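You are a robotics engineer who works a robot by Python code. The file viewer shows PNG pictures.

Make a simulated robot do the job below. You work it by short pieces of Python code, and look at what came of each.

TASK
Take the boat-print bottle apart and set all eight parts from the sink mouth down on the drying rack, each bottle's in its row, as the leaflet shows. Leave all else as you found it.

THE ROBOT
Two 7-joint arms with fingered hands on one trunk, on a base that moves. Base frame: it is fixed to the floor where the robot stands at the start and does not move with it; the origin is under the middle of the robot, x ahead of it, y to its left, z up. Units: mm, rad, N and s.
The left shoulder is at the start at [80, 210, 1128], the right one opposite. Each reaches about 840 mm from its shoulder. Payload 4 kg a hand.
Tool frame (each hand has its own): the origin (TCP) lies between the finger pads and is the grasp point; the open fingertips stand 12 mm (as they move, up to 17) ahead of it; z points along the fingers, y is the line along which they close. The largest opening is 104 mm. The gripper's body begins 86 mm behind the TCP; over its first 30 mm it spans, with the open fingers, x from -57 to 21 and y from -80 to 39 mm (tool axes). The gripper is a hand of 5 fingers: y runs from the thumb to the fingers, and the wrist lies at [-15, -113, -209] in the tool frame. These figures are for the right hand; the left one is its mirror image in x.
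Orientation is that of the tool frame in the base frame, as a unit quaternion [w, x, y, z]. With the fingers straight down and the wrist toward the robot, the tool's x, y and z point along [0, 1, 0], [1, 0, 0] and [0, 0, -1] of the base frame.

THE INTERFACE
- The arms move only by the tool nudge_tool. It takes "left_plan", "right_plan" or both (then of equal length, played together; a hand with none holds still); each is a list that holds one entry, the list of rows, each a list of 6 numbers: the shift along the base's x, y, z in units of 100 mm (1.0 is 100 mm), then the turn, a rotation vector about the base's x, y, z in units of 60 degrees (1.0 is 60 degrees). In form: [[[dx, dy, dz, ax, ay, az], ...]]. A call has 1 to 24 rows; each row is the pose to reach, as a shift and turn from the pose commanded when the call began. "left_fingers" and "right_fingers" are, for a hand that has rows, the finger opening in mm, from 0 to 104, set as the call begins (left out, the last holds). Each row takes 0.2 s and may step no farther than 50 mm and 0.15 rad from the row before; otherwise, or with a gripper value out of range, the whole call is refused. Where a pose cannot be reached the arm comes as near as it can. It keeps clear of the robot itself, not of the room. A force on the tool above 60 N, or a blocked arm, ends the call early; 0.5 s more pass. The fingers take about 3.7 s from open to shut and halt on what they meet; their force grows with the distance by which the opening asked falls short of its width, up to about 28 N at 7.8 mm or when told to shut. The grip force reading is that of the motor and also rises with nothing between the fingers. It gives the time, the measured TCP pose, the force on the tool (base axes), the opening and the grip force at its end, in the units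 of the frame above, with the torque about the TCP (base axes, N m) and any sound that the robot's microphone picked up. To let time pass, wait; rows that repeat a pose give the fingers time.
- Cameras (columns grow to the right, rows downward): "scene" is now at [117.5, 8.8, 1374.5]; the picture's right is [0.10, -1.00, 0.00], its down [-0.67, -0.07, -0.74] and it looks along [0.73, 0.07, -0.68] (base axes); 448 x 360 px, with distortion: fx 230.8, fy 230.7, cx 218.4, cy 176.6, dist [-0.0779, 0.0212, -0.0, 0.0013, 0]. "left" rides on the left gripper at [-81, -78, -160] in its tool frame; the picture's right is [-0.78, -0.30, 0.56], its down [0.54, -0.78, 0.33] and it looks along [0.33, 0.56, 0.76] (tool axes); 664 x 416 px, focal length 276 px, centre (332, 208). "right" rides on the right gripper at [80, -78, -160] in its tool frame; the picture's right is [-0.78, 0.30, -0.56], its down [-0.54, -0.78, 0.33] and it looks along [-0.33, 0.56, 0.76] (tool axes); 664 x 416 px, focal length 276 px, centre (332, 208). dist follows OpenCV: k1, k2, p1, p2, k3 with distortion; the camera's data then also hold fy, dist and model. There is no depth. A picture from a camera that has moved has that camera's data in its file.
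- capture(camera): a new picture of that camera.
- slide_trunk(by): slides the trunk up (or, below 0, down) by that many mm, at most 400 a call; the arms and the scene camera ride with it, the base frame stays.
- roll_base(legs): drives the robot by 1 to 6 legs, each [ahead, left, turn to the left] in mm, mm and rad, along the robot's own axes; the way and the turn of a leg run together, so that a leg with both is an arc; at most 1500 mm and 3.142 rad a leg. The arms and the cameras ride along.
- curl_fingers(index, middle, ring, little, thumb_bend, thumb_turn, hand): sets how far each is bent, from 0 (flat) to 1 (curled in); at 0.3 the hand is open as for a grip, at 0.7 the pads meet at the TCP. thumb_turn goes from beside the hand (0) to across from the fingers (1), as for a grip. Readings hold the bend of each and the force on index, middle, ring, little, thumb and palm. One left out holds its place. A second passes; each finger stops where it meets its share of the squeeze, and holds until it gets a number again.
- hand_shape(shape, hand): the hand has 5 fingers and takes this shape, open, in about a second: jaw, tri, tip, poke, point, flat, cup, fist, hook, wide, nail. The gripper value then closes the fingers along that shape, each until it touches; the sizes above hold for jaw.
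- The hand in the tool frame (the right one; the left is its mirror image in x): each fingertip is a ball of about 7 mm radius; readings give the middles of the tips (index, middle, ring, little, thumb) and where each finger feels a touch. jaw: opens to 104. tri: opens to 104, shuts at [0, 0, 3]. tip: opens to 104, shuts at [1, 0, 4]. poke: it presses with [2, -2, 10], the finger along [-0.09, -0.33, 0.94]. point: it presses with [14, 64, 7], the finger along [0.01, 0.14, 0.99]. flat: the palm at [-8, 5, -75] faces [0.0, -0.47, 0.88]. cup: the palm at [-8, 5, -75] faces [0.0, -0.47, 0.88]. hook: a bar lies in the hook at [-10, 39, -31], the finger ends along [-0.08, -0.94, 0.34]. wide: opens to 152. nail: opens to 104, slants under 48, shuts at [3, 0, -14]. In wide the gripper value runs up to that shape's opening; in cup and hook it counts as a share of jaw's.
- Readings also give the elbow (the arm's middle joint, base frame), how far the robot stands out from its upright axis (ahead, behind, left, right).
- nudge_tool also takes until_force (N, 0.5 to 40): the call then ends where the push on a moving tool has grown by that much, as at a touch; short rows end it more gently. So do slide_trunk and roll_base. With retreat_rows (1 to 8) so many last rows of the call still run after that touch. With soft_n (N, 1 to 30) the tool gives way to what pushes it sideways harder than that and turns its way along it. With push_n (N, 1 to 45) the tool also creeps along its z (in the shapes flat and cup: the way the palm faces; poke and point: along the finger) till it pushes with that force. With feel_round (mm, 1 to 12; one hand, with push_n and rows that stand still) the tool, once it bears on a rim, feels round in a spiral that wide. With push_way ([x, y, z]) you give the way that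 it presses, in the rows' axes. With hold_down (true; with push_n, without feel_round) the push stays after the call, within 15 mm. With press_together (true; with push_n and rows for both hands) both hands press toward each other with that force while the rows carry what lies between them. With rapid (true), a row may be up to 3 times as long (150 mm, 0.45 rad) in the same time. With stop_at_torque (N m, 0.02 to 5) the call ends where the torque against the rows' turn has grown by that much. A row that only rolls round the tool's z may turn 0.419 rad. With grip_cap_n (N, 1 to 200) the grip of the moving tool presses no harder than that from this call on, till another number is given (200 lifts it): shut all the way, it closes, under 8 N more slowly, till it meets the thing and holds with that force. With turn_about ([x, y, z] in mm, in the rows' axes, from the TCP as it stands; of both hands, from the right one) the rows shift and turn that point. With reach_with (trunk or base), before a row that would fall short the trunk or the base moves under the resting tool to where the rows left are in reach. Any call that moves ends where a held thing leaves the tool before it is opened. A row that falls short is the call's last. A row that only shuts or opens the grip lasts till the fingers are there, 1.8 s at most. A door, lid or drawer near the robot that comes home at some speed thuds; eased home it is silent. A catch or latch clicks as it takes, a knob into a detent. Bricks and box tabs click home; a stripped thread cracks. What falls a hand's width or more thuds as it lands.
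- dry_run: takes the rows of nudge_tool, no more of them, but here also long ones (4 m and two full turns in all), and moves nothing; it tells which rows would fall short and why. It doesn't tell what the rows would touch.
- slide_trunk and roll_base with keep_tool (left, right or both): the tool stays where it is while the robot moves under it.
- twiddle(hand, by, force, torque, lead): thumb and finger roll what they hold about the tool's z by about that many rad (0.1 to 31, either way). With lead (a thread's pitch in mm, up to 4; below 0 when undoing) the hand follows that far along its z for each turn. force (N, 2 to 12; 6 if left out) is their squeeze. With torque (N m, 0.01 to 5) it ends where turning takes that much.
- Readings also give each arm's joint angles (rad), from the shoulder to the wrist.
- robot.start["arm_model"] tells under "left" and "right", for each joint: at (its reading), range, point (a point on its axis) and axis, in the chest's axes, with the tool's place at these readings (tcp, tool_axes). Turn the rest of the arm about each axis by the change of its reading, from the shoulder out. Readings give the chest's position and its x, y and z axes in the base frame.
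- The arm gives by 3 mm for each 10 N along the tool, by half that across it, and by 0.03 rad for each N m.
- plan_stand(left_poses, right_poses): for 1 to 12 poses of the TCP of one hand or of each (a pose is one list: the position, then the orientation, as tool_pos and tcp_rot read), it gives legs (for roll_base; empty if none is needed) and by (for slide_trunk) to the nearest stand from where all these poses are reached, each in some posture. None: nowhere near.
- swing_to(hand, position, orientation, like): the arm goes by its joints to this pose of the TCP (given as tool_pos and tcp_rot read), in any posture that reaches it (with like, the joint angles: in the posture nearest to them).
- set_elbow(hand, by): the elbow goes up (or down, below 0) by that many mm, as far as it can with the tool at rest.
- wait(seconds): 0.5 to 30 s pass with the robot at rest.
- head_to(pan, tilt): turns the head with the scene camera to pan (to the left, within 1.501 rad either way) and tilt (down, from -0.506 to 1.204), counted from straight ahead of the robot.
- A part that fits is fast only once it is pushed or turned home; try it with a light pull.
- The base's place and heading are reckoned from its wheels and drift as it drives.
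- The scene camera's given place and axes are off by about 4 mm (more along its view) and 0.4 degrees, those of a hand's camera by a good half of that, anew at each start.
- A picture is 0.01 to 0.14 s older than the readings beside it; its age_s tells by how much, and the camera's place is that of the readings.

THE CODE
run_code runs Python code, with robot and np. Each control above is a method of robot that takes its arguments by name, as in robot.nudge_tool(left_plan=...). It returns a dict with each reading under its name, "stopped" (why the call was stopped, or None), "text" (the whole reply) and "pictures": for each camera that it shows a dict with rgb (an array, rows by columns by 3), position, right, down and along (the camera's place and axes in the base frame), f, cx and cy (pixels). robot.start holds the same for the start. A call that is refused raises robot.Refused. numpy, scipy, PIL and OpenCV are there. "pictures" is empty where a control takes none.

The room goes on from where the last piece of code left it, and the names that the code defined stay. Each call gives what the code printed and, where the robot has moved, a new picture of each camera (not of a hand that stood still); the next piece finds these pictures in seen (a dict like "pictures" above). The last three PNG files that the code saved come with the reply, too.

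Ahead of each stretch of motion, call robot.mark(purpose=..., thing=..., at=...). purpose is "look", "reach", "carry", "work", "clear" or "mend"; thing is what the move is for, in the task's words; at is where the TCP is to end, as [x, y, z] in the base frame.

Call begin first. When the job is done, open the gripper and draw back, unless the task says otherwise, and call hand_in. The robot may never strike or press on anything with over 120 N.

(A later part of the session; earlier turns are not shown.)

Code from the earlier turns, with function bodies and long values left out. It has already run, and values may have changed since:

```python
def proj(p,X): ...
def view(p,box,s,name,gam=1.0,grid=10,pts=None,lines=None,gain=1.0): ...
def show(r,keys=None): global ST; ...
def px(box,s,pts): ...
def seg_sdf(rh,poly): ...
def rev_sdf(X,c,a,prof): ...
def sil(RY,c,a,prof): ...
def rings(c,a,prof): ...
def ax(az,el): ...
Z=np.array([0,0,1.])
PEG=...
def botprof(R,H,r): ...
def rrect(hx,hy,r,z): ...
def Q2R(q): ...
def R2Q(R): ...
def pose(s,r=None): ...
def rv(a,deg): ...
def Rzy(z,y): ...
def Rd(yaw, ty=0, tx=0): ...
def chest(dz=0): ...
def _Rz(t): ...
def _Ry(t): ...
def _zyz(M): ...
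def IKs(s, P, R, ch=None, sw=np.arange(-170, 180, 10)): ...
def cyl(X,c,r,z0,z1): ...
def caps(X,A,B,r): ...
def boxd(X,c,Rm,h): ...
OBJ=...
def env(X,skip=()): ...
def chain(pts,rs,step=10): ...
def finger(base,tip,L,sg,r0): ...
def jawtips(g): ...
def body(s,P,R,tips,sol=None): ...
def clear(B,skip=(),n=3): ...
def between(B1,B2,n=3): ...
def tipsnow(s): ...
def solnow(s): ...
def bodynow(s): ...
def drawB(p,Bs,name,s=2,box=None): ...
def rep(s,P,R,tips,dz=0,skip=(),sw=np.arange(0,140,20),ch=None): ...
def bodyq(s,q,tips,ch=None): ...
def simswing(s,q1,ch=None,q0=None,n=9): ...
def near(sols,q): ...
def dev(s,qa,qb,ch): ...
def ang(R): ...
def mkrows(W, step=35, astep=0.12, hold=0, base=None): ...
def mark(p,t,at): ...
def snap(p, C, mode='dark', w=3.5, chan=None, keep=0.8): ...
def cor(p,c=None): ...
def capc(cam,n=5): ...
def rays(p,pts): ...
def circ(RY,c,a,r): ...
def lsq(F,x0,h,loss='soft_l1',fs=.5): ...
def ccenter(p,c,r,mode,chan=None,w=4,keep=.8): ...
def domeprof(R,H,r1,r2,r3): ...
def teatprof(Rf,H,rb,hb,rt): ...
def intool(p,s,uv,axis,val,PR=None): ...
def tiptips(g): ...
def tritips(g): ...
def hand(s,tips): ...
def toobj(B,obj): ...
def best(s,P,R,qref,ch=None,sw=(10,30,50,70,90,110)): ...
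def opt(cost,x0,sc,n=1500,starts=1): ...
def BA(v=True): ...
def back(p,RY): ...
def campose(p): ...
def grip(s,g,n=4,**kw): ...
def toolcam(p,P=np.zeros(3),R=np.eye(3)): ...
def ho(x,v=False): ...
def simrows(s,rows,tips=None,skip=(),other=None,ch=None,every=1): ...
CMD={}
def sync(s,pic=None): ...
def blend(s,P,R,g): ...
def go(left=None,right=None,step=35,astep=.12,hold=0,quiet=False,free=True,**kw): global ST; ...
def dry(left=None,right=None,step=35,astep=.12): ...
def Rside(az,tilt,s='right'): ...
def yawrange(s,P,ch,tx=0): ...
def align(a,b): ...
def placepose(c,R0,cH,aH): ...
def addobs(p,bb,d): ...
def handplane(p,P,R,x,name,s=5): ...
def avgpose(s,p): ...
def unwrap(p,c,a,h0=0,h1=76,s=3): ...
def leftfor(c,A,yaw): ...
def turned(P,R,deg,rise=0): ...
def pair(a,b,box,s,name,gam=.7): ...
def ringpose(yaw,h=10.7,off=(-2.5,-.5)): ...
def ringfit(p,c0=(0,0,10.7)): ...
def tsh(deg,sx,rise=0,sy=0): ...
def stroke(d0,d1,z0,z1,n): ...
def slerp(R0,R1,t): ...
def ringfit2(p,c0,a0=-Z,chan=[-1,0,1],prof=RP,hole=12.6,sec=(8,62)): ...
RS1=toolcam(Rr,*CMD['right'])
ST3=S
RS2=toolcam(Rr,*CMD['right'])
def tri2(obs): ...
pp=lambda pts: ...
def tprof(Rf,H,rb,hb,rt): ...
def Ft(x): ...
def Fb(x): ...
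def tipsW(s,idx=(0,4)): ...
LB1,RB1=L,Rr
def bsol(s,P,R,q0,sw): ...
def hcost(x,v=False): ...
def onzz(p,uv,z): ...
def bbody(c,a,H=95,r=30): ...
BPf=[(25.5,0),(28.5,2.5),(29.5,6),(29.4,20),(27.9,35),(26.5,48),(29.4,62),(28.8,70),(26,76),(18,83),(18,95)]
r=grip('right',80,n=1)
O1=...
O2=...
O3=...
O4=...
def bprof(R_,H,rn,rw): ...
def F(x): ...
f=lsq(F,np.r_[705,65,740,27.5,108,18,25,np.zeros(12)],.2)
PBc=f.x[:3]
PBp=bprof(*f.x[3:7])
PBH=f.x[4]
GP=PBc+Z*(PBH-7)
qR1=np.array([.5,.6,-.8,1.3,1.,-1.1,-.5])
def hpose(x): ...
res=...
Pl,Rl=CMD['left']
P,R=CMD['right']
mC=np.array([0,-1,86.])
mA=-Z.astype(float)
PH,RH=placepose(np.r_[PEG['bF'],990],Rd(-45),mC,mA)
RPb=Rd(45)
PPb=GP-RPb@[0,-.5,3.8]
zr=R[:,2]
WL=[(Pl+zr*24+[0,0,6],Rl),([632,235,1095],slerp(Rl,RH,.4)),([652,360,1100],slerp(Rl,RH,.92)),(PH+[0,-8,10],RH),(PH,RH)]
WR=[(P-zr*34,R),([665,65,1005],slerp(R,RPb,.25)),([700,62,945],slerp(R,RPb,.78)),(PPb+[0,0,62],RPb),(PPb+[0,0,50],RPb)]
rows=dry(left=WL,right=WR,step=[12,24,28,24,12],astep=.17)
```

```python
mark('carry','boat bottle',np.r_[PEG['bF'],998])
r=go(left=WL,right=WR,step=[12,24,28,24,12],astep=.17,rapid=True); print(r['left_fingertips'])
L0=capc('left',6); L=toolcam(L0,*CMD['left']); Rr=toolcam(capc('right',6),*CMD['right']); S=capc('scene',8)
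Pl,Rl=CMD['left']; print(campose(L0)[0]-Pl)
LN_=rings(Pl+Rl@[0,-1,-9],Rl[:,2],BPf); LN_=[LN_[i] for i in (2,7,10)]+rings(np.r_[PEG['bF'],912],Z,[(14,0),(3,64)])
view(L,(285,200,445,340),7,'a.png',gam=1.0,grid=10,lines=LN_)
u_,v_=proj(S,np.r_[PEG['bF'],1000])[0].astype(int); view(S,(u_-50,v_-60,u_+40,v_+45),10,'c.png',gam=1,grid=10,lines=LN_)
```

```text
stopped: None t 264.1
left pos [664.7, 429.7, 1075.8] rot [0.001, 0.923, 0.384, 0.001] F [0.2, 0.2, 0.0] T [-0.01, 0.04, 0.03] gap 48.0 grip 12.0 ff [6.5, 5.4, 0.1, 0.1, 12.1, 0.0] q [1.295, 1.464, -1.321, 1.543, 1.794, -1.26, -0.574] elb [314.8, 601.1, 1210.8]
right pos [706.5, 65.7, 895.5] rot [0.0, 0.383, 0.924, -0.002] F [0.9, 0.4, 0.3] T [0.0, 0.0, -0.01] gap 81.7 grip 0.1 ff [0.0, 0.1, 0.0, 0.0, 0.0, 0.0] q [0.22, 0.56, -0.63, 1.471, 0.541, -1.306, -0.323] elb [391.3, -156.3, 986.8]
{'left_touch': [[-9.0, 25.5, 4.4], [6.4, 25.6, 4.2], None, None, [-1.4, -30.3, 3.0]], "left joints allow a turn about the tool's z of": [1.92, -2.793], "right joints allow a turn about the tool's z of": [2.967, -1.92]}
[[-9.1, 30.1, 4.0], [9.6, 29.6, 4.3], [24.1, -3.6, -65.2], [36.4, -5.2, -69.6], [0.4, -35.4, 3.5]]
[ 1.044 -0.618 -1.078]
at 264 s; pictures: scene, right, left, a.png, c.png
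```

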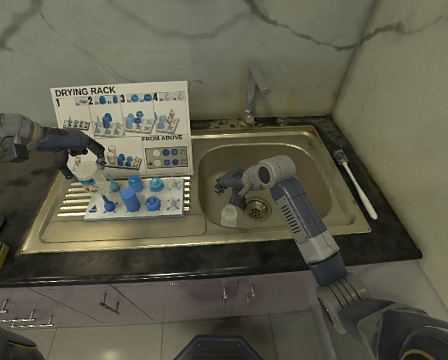

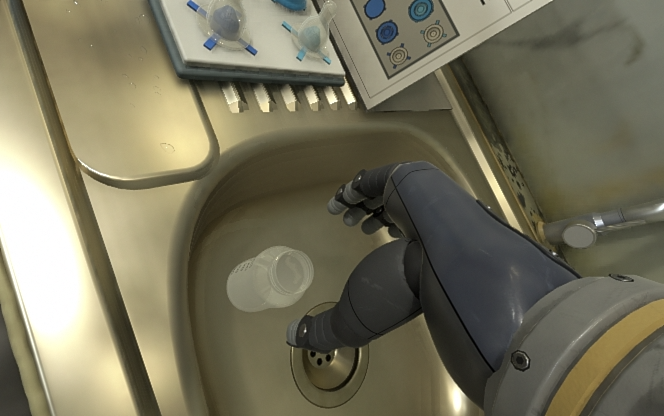

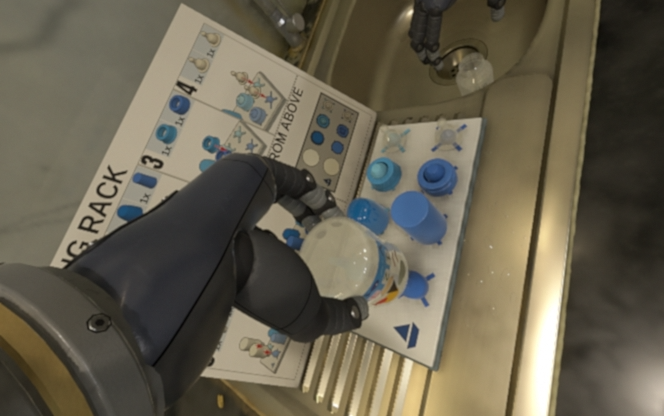

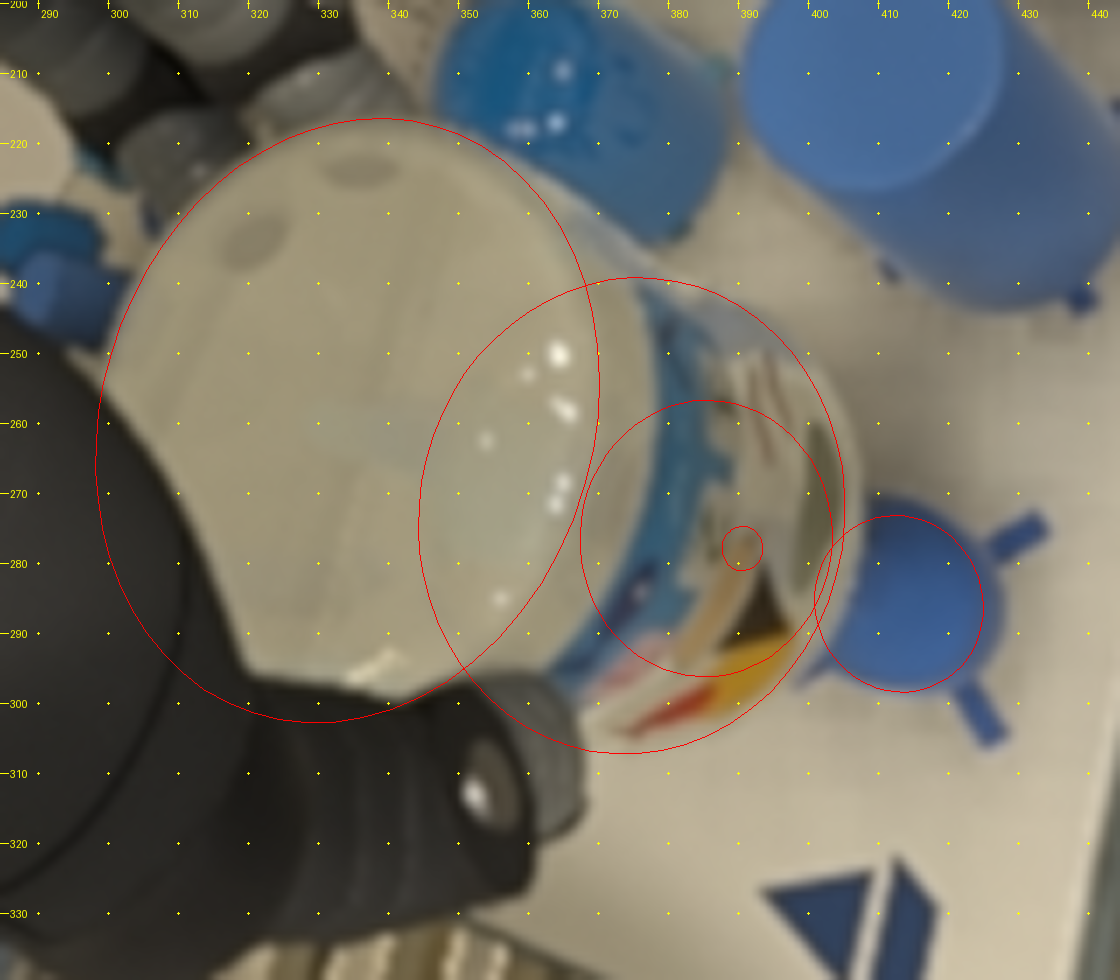

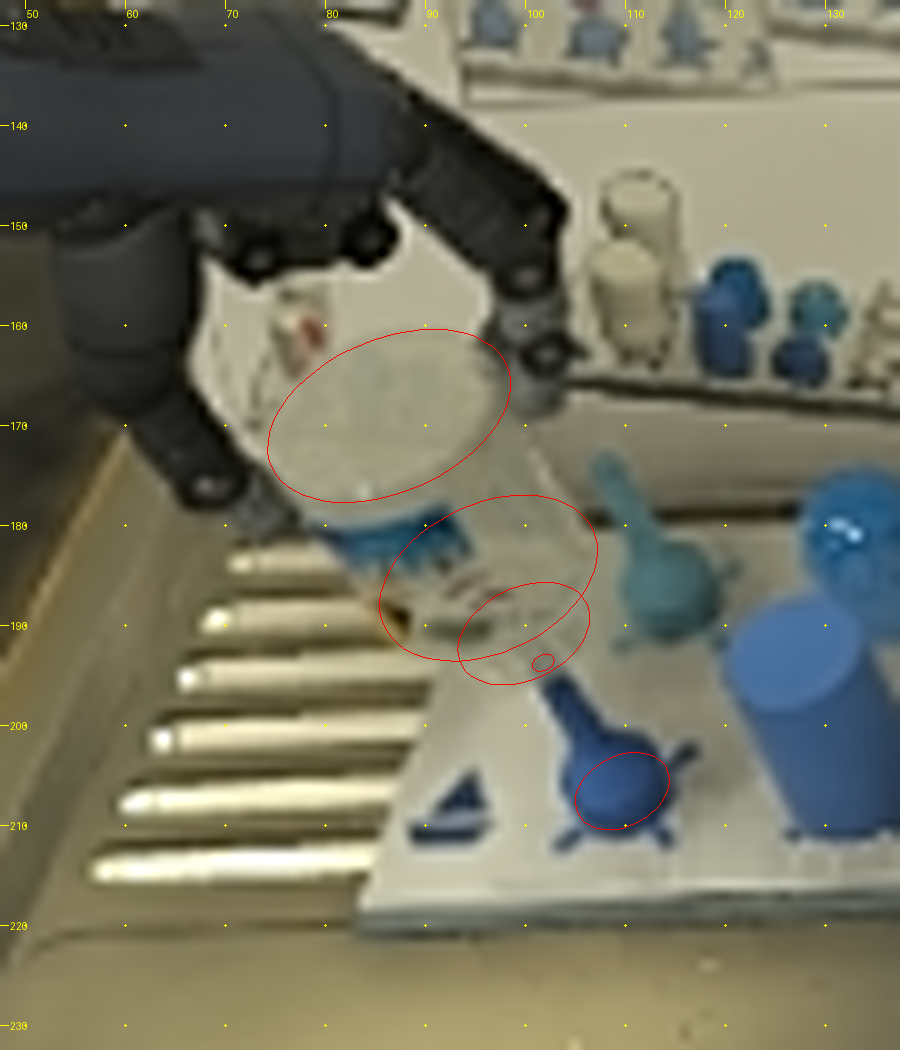

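```python
RP1=Rr
Pl,Rl=CMD['left']
r=go(left=[(Pl+[0,0,-42],Rl)],step=11,free=False,quiet=True)
if not r['stopped'] and np.linalg.norm(r['left_ft_force'])<2.5:
    r=go(left=[(Pl+[0,0,-85],Rl)],step=4.3,free=False,until_force=2.5)
L0=capc('left',6); L=toolcam(L0,*CMD['left']); S=capc('scene',8)
Pl,Rl=CMD['left']; print(campose(L0)[0]-Pl,Pl+Rl@mC)
LN_=rings(np.r_[PEG['bF'],912+95],-Z,BPf); LN_=[LN_[i] for i in (2,7,10)]
view(L,(285,200,445,340),7,'a.png',gam=1.0,grid=10,lines=LN_)
u_,v_=proj(S,np.r_[PEG['bF'],950])[0].astype(int); view(S,(u_-40,v_-40,u_+35,v_+30),13,'c.png',gam=1,grid=10,lines=LN_)
view(RP1,(215,230,335,325),8,'b.png',gam=1.0,grid=10,lines=[rings(PBc,Z,PBp)[i] for i in (2,7,10)])
```

```text
left resync, off by [0.9 0.9 7.2]
stopped: stopped in row 10 (left hand): the force on the tool changed by as much as was asked; the commanded pose now lies on the row's line, as far along as the tool got t 267.9
left pos [666.0, 430.3, 998.1] rot [0.001, 0.923, 0.384, 0.001] F [-0.4, -0.7, 0.0] T [0.02, 0.01, 0.03] gap 48.5 grip 12.3 ff [6.8, 6.0, 0.0, 0.1, 12.3, 0.1] q [1.312, 1.3, -1.436, 1.541, 1.667, -1.155, -0.649] elb [302.2, 592.3, 1164.6]
{'left_touch': [[-7.9, 26.1, 3.0], [7.5, 25.7, 3.9], None, None, [-1.6, -30.2, 3.6]], "left joints allow a turn about the tool's z of": [2.443, -3.316], 'stopped in row 10 (left hand)': "the force on the tool changed by as much as was asked; the commanded pose now lies on the row's line, as far along as the tool got"}
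[-0.526 -1.156 -1.027] [665.516 430.912 912.098]
at 268 s; pictures: scene, left, a.png, c.png, b.png
```

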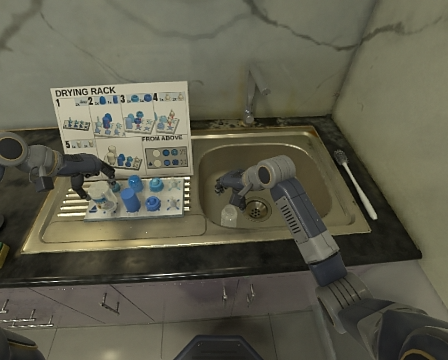

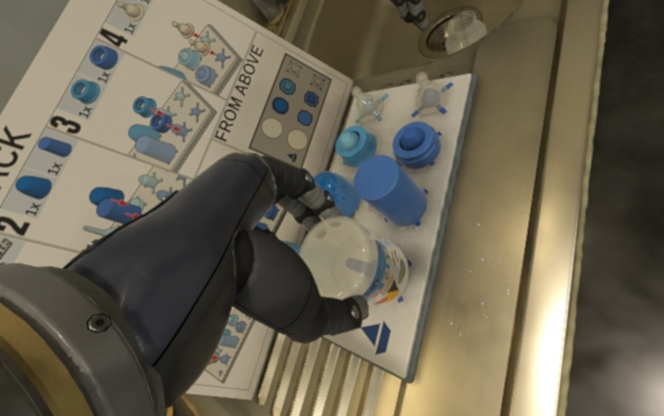

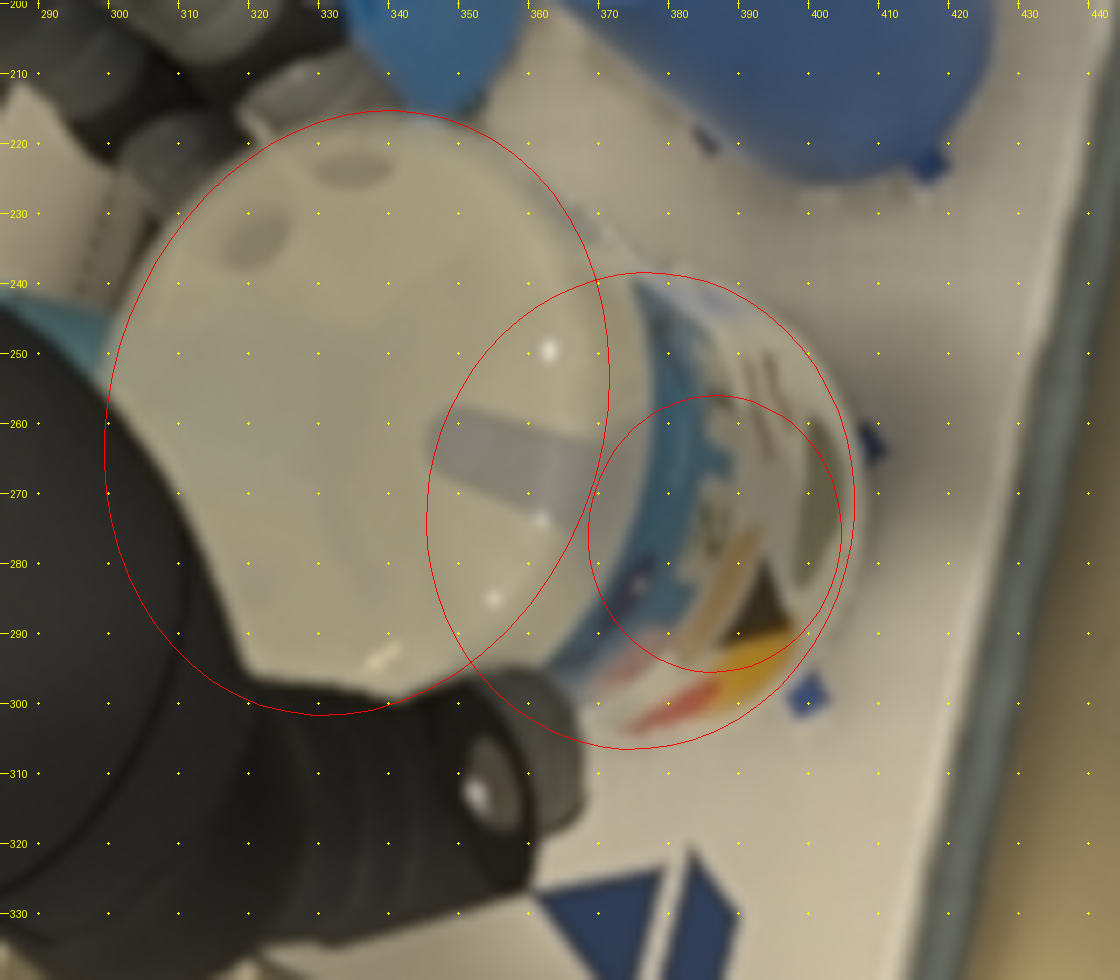

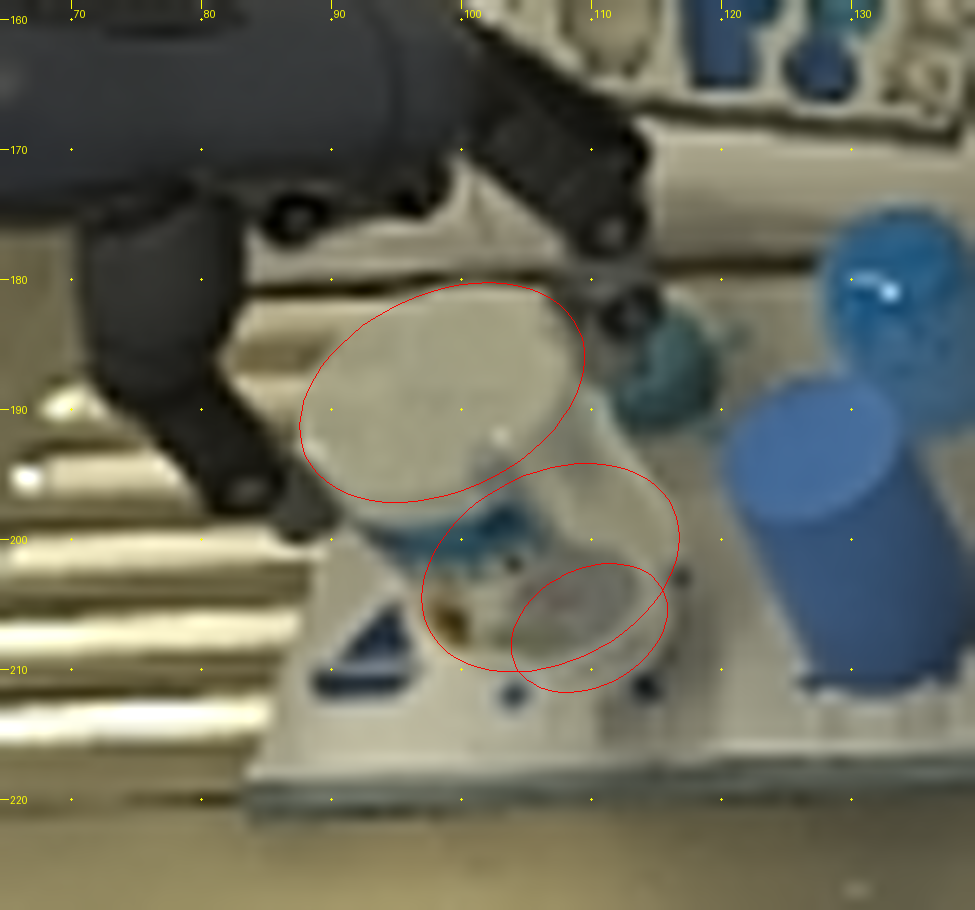

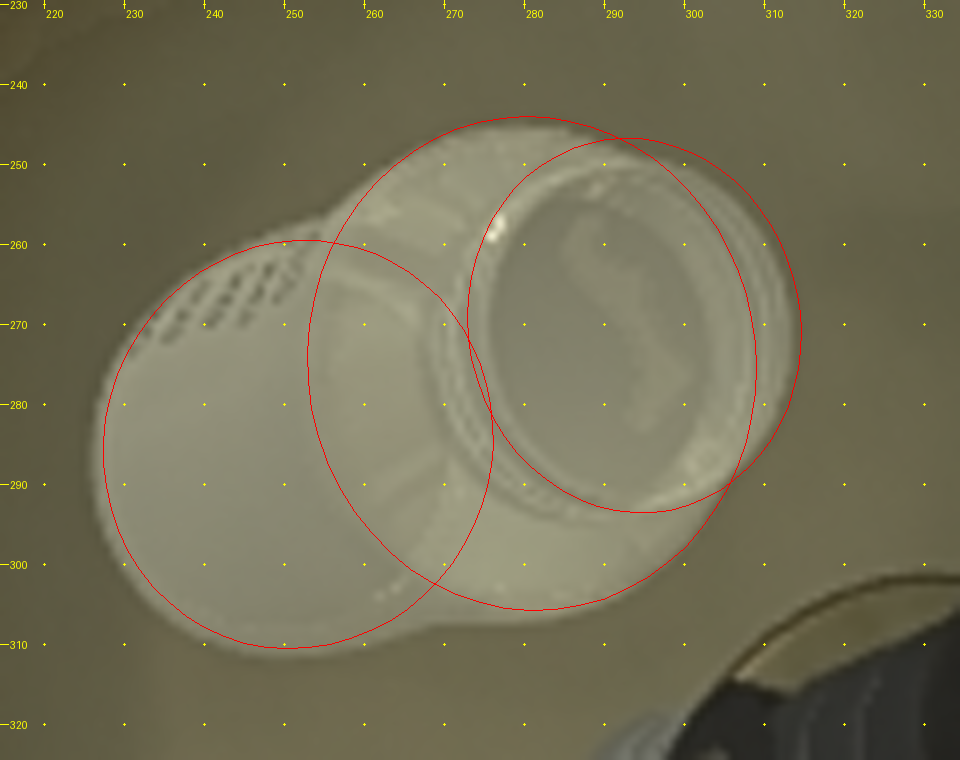

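```python
OBJ['pbF']=(list(PEG['bF']),30,909,1008)
PBc=PBc+[-.2,-1.0,-.3]; GP=PBc+Z*(PBH-8); PPb=GP-RPb@[0,-.5,3.8]
mark('reach','plain bottle',PPb)
robot.hand_shape(shape='tri',hand='right')
Pl,Rl=CMD['left']; P,R=CMD['right']
r=go(left=[(Pl,Rl),(Pl+[0,0,40],Rl)],right=[(PPb+[0,0,24],RPb),(PPb,RPb)],step=[4.5,8],left_fingers=76,right_fingers=50); print(r['right_fingertips'])
L=toolcam(capc('left',6),*CMD['left']); Rr=toolcam(capc('right',6),*CMD['right']); S=capc('scene',8)
view(Rr,(235,200,375,325),7,'b.png',gam=1.0,grid=10,lines=[rings(PBc,Z,PBp)[i] for i in (2,7,10)],pts=tipsW('right',(0,1,4)))
view(S,(u_-40,v_-40,u_+35,v_+30),13,'c.png',gam=1,grid=10,lines=LN_)
```

```text
stopped: None t 271.8
left pos [663.8, 429.3, 1036.5] rot [0.001, 0.923, 0.384, 0.001] F [-0.8, -0.1, -0.1] T [0.04, -0.02, -0.01] gap 77.1 grip 0.0 ff [0.0, 0.1, 0.1, 0.0, 0.0, 0.0] q [1.304, 1.365, -1.361, 1.552, 1.712, -1.225, -0.606] elb [306.3, 598.7, 1183.5]
right pos [708.1, 63.5, 843.0] rot [0.0, 0.382, 0.924, -0.003] F [-0.3, -1.0, 0.1] T [0.02, 0.01, -0.03] gap 49.6 grip 0.0 ff [0.0, 0.0, 0.0, 0.0, 0.0, 0.1] q [0.223, 0.489, -0.637, 1.372, 0.527, -1.166, -0.398] elb [371.6, -152.3, 978.1]
{"left joints allow a turn about the tool's z of": [2.269, -3.491], "right joints allow a turn about the tool's z of": [2.793, -1.571]}
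[[7.7, 32.3, 3.9], [-9.7, 31.5, 4.0], [-25.4, -7.0, -54.9], [-37.2, -7.2, -61.6], [-0.5, -33.1, 2.8]]
at 272 s; pictures: scene, right, left, b.png, c.png
```

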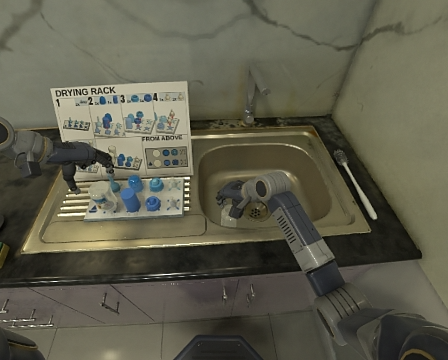

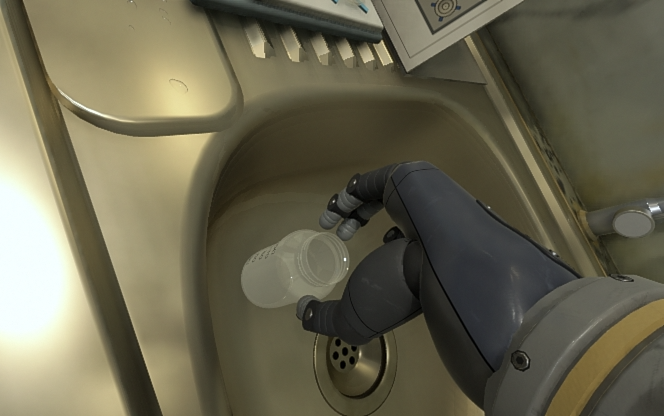

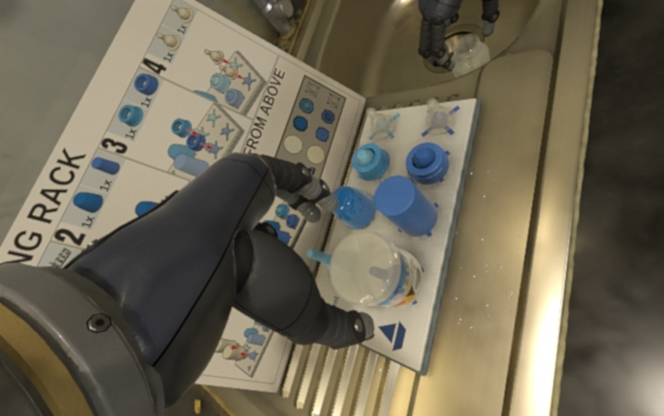

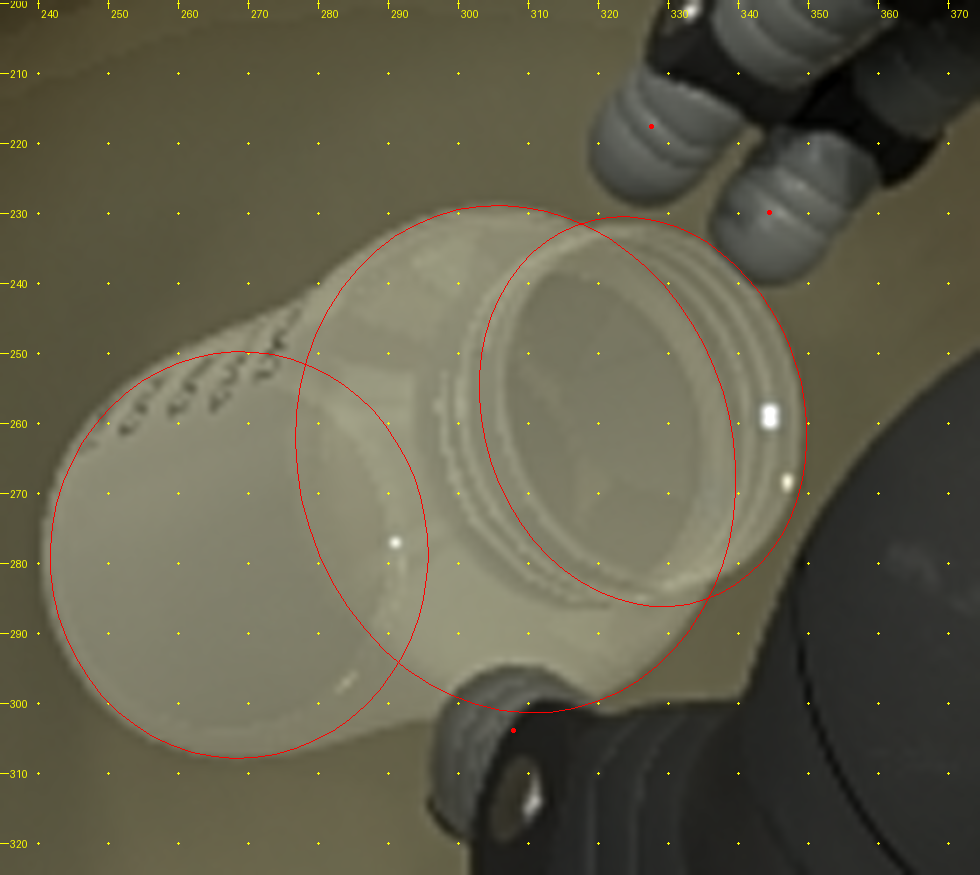

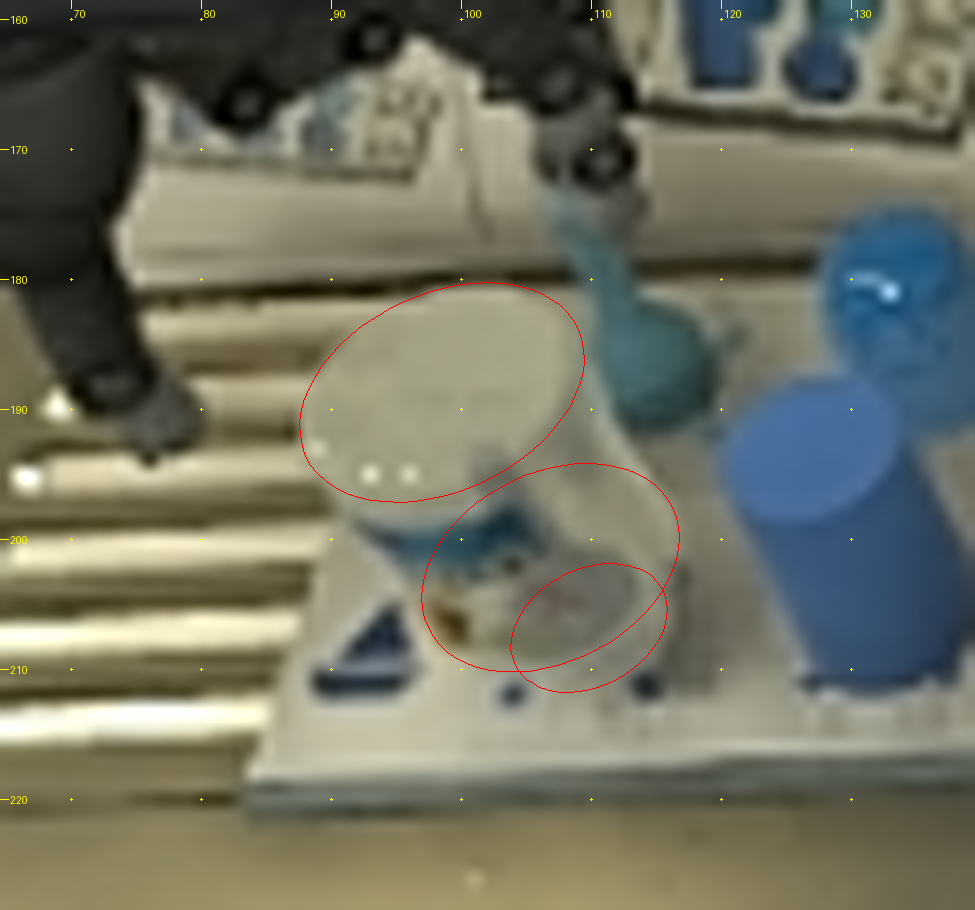

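```python
r=grip('right',0,n=2,grip_cap_n=13)
P,R=CMD['right']; Pl,Rl=CMD['left']
pC=R.T@(PBc-P); pA=R.T@Z; print(pC,pA)
for x in (np.r_[700,170,1105,np.radians([-90,-4,-40,-45])],np.r_[700,170,1105,np.radians([-90,4,-35,-55])],np.r_[690,160,1110,np.radians([-92,6,-30,-50])],np.r_[690,160,1110,np.radians([-92,6,-30,-30])]): hcost(x,True)
HX3=np.r_[690,160,1110,np.radians([-92,5,-30,-50])]
(PRh,RRh),(PLh,RLh)=hpose(HX3); a=RLh[:,2]; print(RRh,np.degrees(ang(RRh@R.T)),np.degrees(ang(RLh@Rl.T)))
WR=[(P+[0,0,30],R),([702,55,960],slerp(R,RRh,.08)),([695,52,1050],slerp(R,RRh,.45)),(PRh+[0,0,-8],slerp(R,RRh,.93)),(PRh,RRh)]
WL=[(Pl+[0,-5,22],Rl),([668,370,1100],slerp(Rl,RLh,.25)),([680,300,1120],slerp(Rl,RLh,.6)),(PLh-a*75,slerp(Rl,RLh,.96)),(PLh-a*45,RLh)]
rows=dry(left=WL,right=WR,step=[10,28,28,25,15],astep=.17); simrows('right',rows['right'],every=3,skip=('pbottle',)); simrows('left',rows['left'],every=3)
for a_,b in zip(rows['left'],rows['right']):
    BB=bbody(b[0]+b[1]@pC,b[1]@pA,109,28); BLf=body('left',*a_,tritips(76))
    print(between(BLf,{**body('right',*b,tritips(30)),**BB},1),clear(BB,('pbottle',),1))
```

```text
stopped: None t 273.7
right pos [707.6, 63.2, 843.1] rot [0.001, 0.382, 0.924, -0.002] F [0.1, -0.2, 0.4] T [0.01, 0.0, 0.05] gap 29.4 grip 9.8 ff [4.9, 4.5, 0.1, 0.0, 8.7, 0.0] q [0.225, 0.487, -0.639, 1.375, 0.525, -1.168, -0.398] elb [371.5, -153.1, 975.7]
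{'left_mean force': [-0.02, 0.07, -0.13], 'right_mean force': [-0.1, 0.13, 0.08], 'right_touch': [[6.3, 15.9, 4.1], [-5.1, 16.2, 6.7], None, None, [0.0, -19.8, 3.3]], "right joints allow a turn about the tool's z of": [2.793, -1.571]}
[[8.0, 20.1, 3.6], [-9.3, 19.1, 3.7], [-24.7, -6.4, -61.8], [-36.0, -7.1, -68.1], [-0.4, -24.5, 3.0]]
[  0.765  -0.75  104.36 ] [-0.001 -0.002 -1.   ]
[ 700.  170. 1105.] [-90.  -4. -40. -45.] R 40 [ 0.99  0.59 -1.36  1.49  2.54 -0.61 -0.53] 1.57 L 40 [ 1.05  0.67 -1.27  1.67  1.77 -0.66  0.49] 0.79 (74.6, 'mid', 'idx') (59.3, 'fore', 'counter')
[ 700.  170. 1105.] [-90.   4. -35. -55.] R 40 [ 0.97  0.64 -1.28  1.55  2.32 -0.61 -0.42] 1.09 L 40 [ 1.06  0.66 -1.29  1.67  1.81 -0.66  0.66] 0.84 (74.9, 'mid', 'idx') (53.8, 'wrist', 'pbF')
[ 690.  160. 1110.] [-92.   6. -30. -50.] R 40 [ 1.05  0.63 -1.32  1.61  2.36 -0.63 -0.55] 1.15 L 40 [ 1.07  0.64 -1.32  1.67  1.92 -0.64  0.53] 0.84 (75.2, 'mid', 'idx') (52.3, 'wrist', 'pbF')
[ 690.  160. 1110.] [-92.   6. -30. -30.] R 40 [ 1.05  0.63 -1.32  1.61  2.36 -0.63 -0.55] 1.15 L 40 [ 1.06  0.61 -1.36  1.56  2.38 -0.63 -0.23] 0.91 (74.7, 'mid', 'idx') (26.2, 'wrist', 'pbF')
[[-0.527  0.849  0.035]
 [ 0.092  0.017  0.996]
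 [ 0.845  0.528 -0.087]] 86.15794061344705 104.43683831762064
18 rows: ['every row is in reach']
0 [706.  64. 854.] sw 20 [ 0.25  0.52 -0.67  1.38  0.55 -1.18 -0.37] dq 0.04 mg 0.82 [(47.3, 'fore', 'counter'), (92.0, 'idx', 'rack')] 
3 [705.  62. 895.] sw 20 [ 0.26  0.56 -0.65  1.46  0.58 -1.29 -0.33] dq 0.05 mg 0.72 [(56.0, 'fore', 'counter'), (97.1, 'idx', 'rack')] 
6 [702.  55. 960.] sw 20 [ 0.29  0.63 -0.6   1.56  0.7  -1.42 -0.27] dq 0.04 mg 0.59 [(62.0, 'fore', 'counter'), (130.3, 'idx', 'rack')] 
9 [ 697.   53. 1028.] sw 20 [ 0.48  0.63 -0.61  1.62  1.09 -1.31 -0.2 ] dq 0.13 mg 0.69 [(72.0, 'fore', 'counter'), (150.8, 'palm', 'tap')] 
12 [ 692.   53. 1074.] sw 15 [ 0.55  0.51 -0.53  1.62  1.41 -1.18 -0.21] dq 0.12 mg 0.83 [(72.8, 'fore', 'counter'), (151.7, 'palm', 'tap')] 
15 [ 686.   55. 1111.] sw 15 [ 0.68  0.38 -0.68  1.6   1.8  -0.95 -0.3 ] dq 0.14 mg 0.96 [(64.6, 'fore', 'counter'), (161.6, 'palm', 'tap')] 
17 [ 686.   55. 1119.] sw 15 [ 0.71  0.35 -0.72  1.6   1.91 -0.89 -0.34] dq 0.06 mg 0.95 [(60.9, 'fore', 'counter'), (163.3, 'palm', 'tap')] 
0 [ 665.  428. 1045.] sw 75 [ 1.29  1.4  -1.37  1.54  1.75 -1.22 -0.6 ] dq 0.04 mg 0.58 [(28.1, 'thb', 'pbF'), (58.5, 'idx', 'pcF')] 
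3 [ 666.  411. 1070.] sw 75 [ 1.26  1.44 -1.34  1.51  1.84 -1.25 -0.52] dq 0.08 mg 0.60 [(48.8, 'thb', 'pbF'), (84.2, 'idx', 'pcF')] 
6 [ 668.  370. 1100.] sw 75 [ 1.23  1.45 -1.33  1.44  2.05 -1.24 -0.33] dq 0.07 mg 0.64 [(78.8, 'thb', 'pbF'), (111.4, 'thb', 'pcF')] 
9 [ 677.  318. 1115.] sw 75 [ 1.21  1.37 -1.4   1.42  2.29 -1.1  -0.12] dq 0.08 mg 0.57 [(104.8, 'lit', 'pbF'), (125.2, 'thb', 'pcF')] 
12 [ 685.  270. 1114.] sw 75 [ 1.22  1.24 -1.52  1.49  2.48 -0.87  0.01] dq 0.08 mg 0.38 [(86.8, 'palm', 'pbF'), (107.0, 'lit', 'pcF')] 
15 [ 692.  226. 1104.] sw 65 [ 1.23  0.99 -1.56  1.57  2.5  -0.67  0.14] dq 0.10 mg 0.36 [(39.3, 'wrist', 'pbF'), (69.9, 'palm', 'pcF')] 
17 [ 691.  196. 1107.] sw 65 [ 1.2   0.97 -1.62  1.62  2.55 -0.53  0.14] dq 0.07 mg 0.31 [(37.8, 'wrist', 'pbF'), (72.3, 'palm', 'pcF')] 
[(302.1, 'idx', 'palm')] [(-2.7, 'bottle', 'floor')]
[(299.7, 'idx', 'palm')] [(7.3, 'bottle', 'floor')]
[(297.3, 'idx', 'palm')] [(17.3, 'bottle', 'floor')]
[(286.5, 'idx', 'palm')] [(38.9, 'bottle', 'floor')]
[(276.1, 'idx', 'palm')] [(60.6, 'bottle', 'floor')]
[(264.9, 'idx', 'idx')] [(63.9, 'bottle', 'counter')]
[(253.0, 'idx', 'idx')] [(63.9, 'bottle', 'counter')]
[(237.7, 'idx', 'idx')] [(53.3, 'bottle', 'counter')]
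[(224.4, 'idx', 'idx')] [(45.5, 'bottle', 'counter')]
[(213.0, 'idx', 'idx')] [(49.7, 'bottle', 'counter')]
[(192.3, 'mid', 'bottle')] [(65.6, 'bottle', 'counter')]
[(159.7, 'mid', 'bottle')] [(79.6, 'bottle', 'counter')]
[(128.0, 'mid', 'bottle')] [(90.5, 'bottle', 'ptF')]
[(98.5, 'mid', 'bottle')] [(100.4, 'bottle', 'ptF')]
[(73.2, 'mid', 'bottle')] [(115.3, 'bottle', 'ptF')]
[(55.5, 'mid', 'bottle')] [(134.1, 'bottle', 'ptF')]
[(42.8, 'mid', 'bottle')] [(141.3, 'bottle', 'ptF')]
[(30.2, 'thb', 'bottle')] [(148.7, 'bottle', 'ptF')]
at 274 s; pictures: scene, right
```

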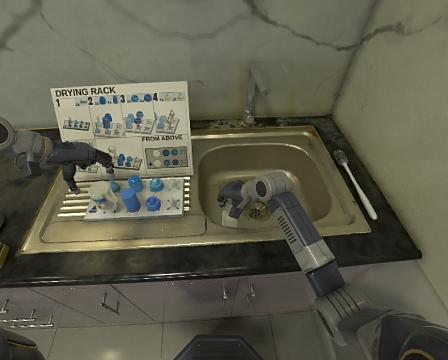

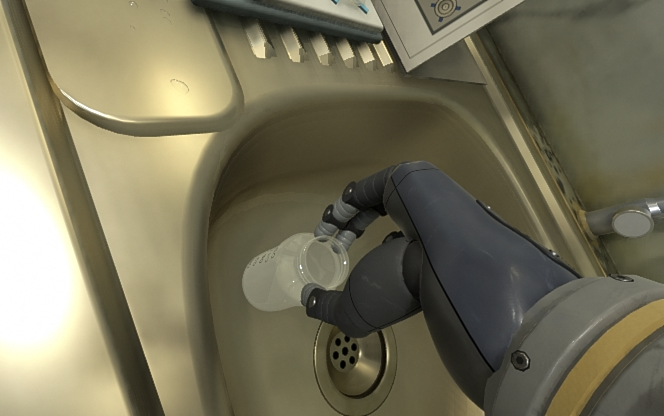

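```python
HX3=np.r_[690,155,1120,np.radians([-92,4,-30,-60])]; hcost(HX3,True)
(PRh,RRh),(PLh,RLh)=hpose(HX3); a=RLh[:,2]
WR=[(P+[0,0,30],R),([702,55,960],slerp(R,RRh,.08)),([695,50,1055],slerp(R,RRh,.45)),(PRh+[0,0,-8],slerp(R,RRh,.93)),(PRh,RRh)]
WL=[(Pl+[0,-5,22],Rl),([668,370,1105],slerp(Rl,RLh,.25)),([680,300,1128],slerp(Rl,RLh,.6)),(PLh-a*75,slerp(Rl,RLh,.96)),(PLh-a*45,RLh)]
rows=dry(left=WL,right=WR,step=[10,28,28,25,15],astep=.145)
OBJ.pop('pbottle')
mark('carry','plain bottle',PRh)
r=go(left=WL,right=WR,step=[10,28,28,25,15],astep=.145); print(r['right_fingertips'])
L0=capc('left',6); R0_=capc('right',6); print(campose(L0)[0]-CMD['left'][0],campose(R0_)[0]-CMD['right'][0])
L=toolcam(L0,*CMD['left']); Rr=toolcam(R0_,*CMD['right']); S=capc('scene',6)
P,R=CMD['right']; LN_=rings(P+R@pC,R@pA,PBp); LN_=[LN_[i] for i in (0,2,7,10)]; tp=tipsW('left',(0,1,4))
view(L,(290,190,450,340),6,'a.png',gam=.9,grid=10,lines=LN_,pts=tp)
view(Rr,(205,200,375,345),6,'b.png',gam=.9,grid=10,lines=LN_,pts=tp)
u_,v_=proj(S,P+R@pC)[0].astype(int); view(S,(u_-35,v_-35,u_+60,v_+35),11,'c.png',gam=1,grid=10,lines=LN_,pts=tp)
```

```text
[ 690.  155. 1120.] [-92.   4. -30. -60.] R 40 [ 1.05  0.63 -1.32  1.6   2.41 -0.64 -0.58] 1.18 L 65 [ 1.08  1.02 -1.57  1.72  2.11 -0.42  0.76] 0.88 (76.4, 'mid', 'idx') (81.7, 'wrist', 'pbF')
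21 rows: ['every row is in reach']
stopped: None t 279.1
left pos [691.8, 191.7, 1117.0] rot [-0.423, -0.417, -0.54, 0.596] F [0.1, 0.2, 0.0] T [0.03, 0.01, 0.02] gap 77.1 grip 0.1 ff [0.0, 0.0, 0.0, 0.0, 0.0, 0.0] q [1.187, 0.946, -1.492, 1.681, 2.121, -0.616, 0.684] elb [323.7, 541.3, 1073.0]
right pos [687.1, 48.9, 1127.6] rot [-0.319, 0.366, 0.633, 0.603] F [-0.7, 0.5, 0.2] T [0.01, 0.05, 0.05] gap 28.3 grip 13.1 ff [7.2, 5.6, 0.0, 0.0, 11.6, 0.0] q [0.227, 0.281, -0.091, 1.614, 1.73, -1.056, -0.281] elb [310.1, -126.0, 956.9]
{'right_touch': [[7.9, 15.9, 3.5], [-6.4, 15.5, 5.9], None, None, [0.4, -18.6, 3.1]], "left joints allow a turn about the tool's z of": [2.269, -2.443], "right joints allow a turn about the tool's z of": [3.665, -2.443]}
[[8.9, 20.1, 3.6], [-9.3, 19.1, 3.7], [-24.8, -4.4, -65.9], [-37.7, -5.2, -70.7], [1.7, -24.6, 3.6]]
[ 0.786 -1.559 -2.114] [-1.515 -1.427  0.762]
at 279 s; pictures: scene, right, left, a.png, b.png, c.png
```

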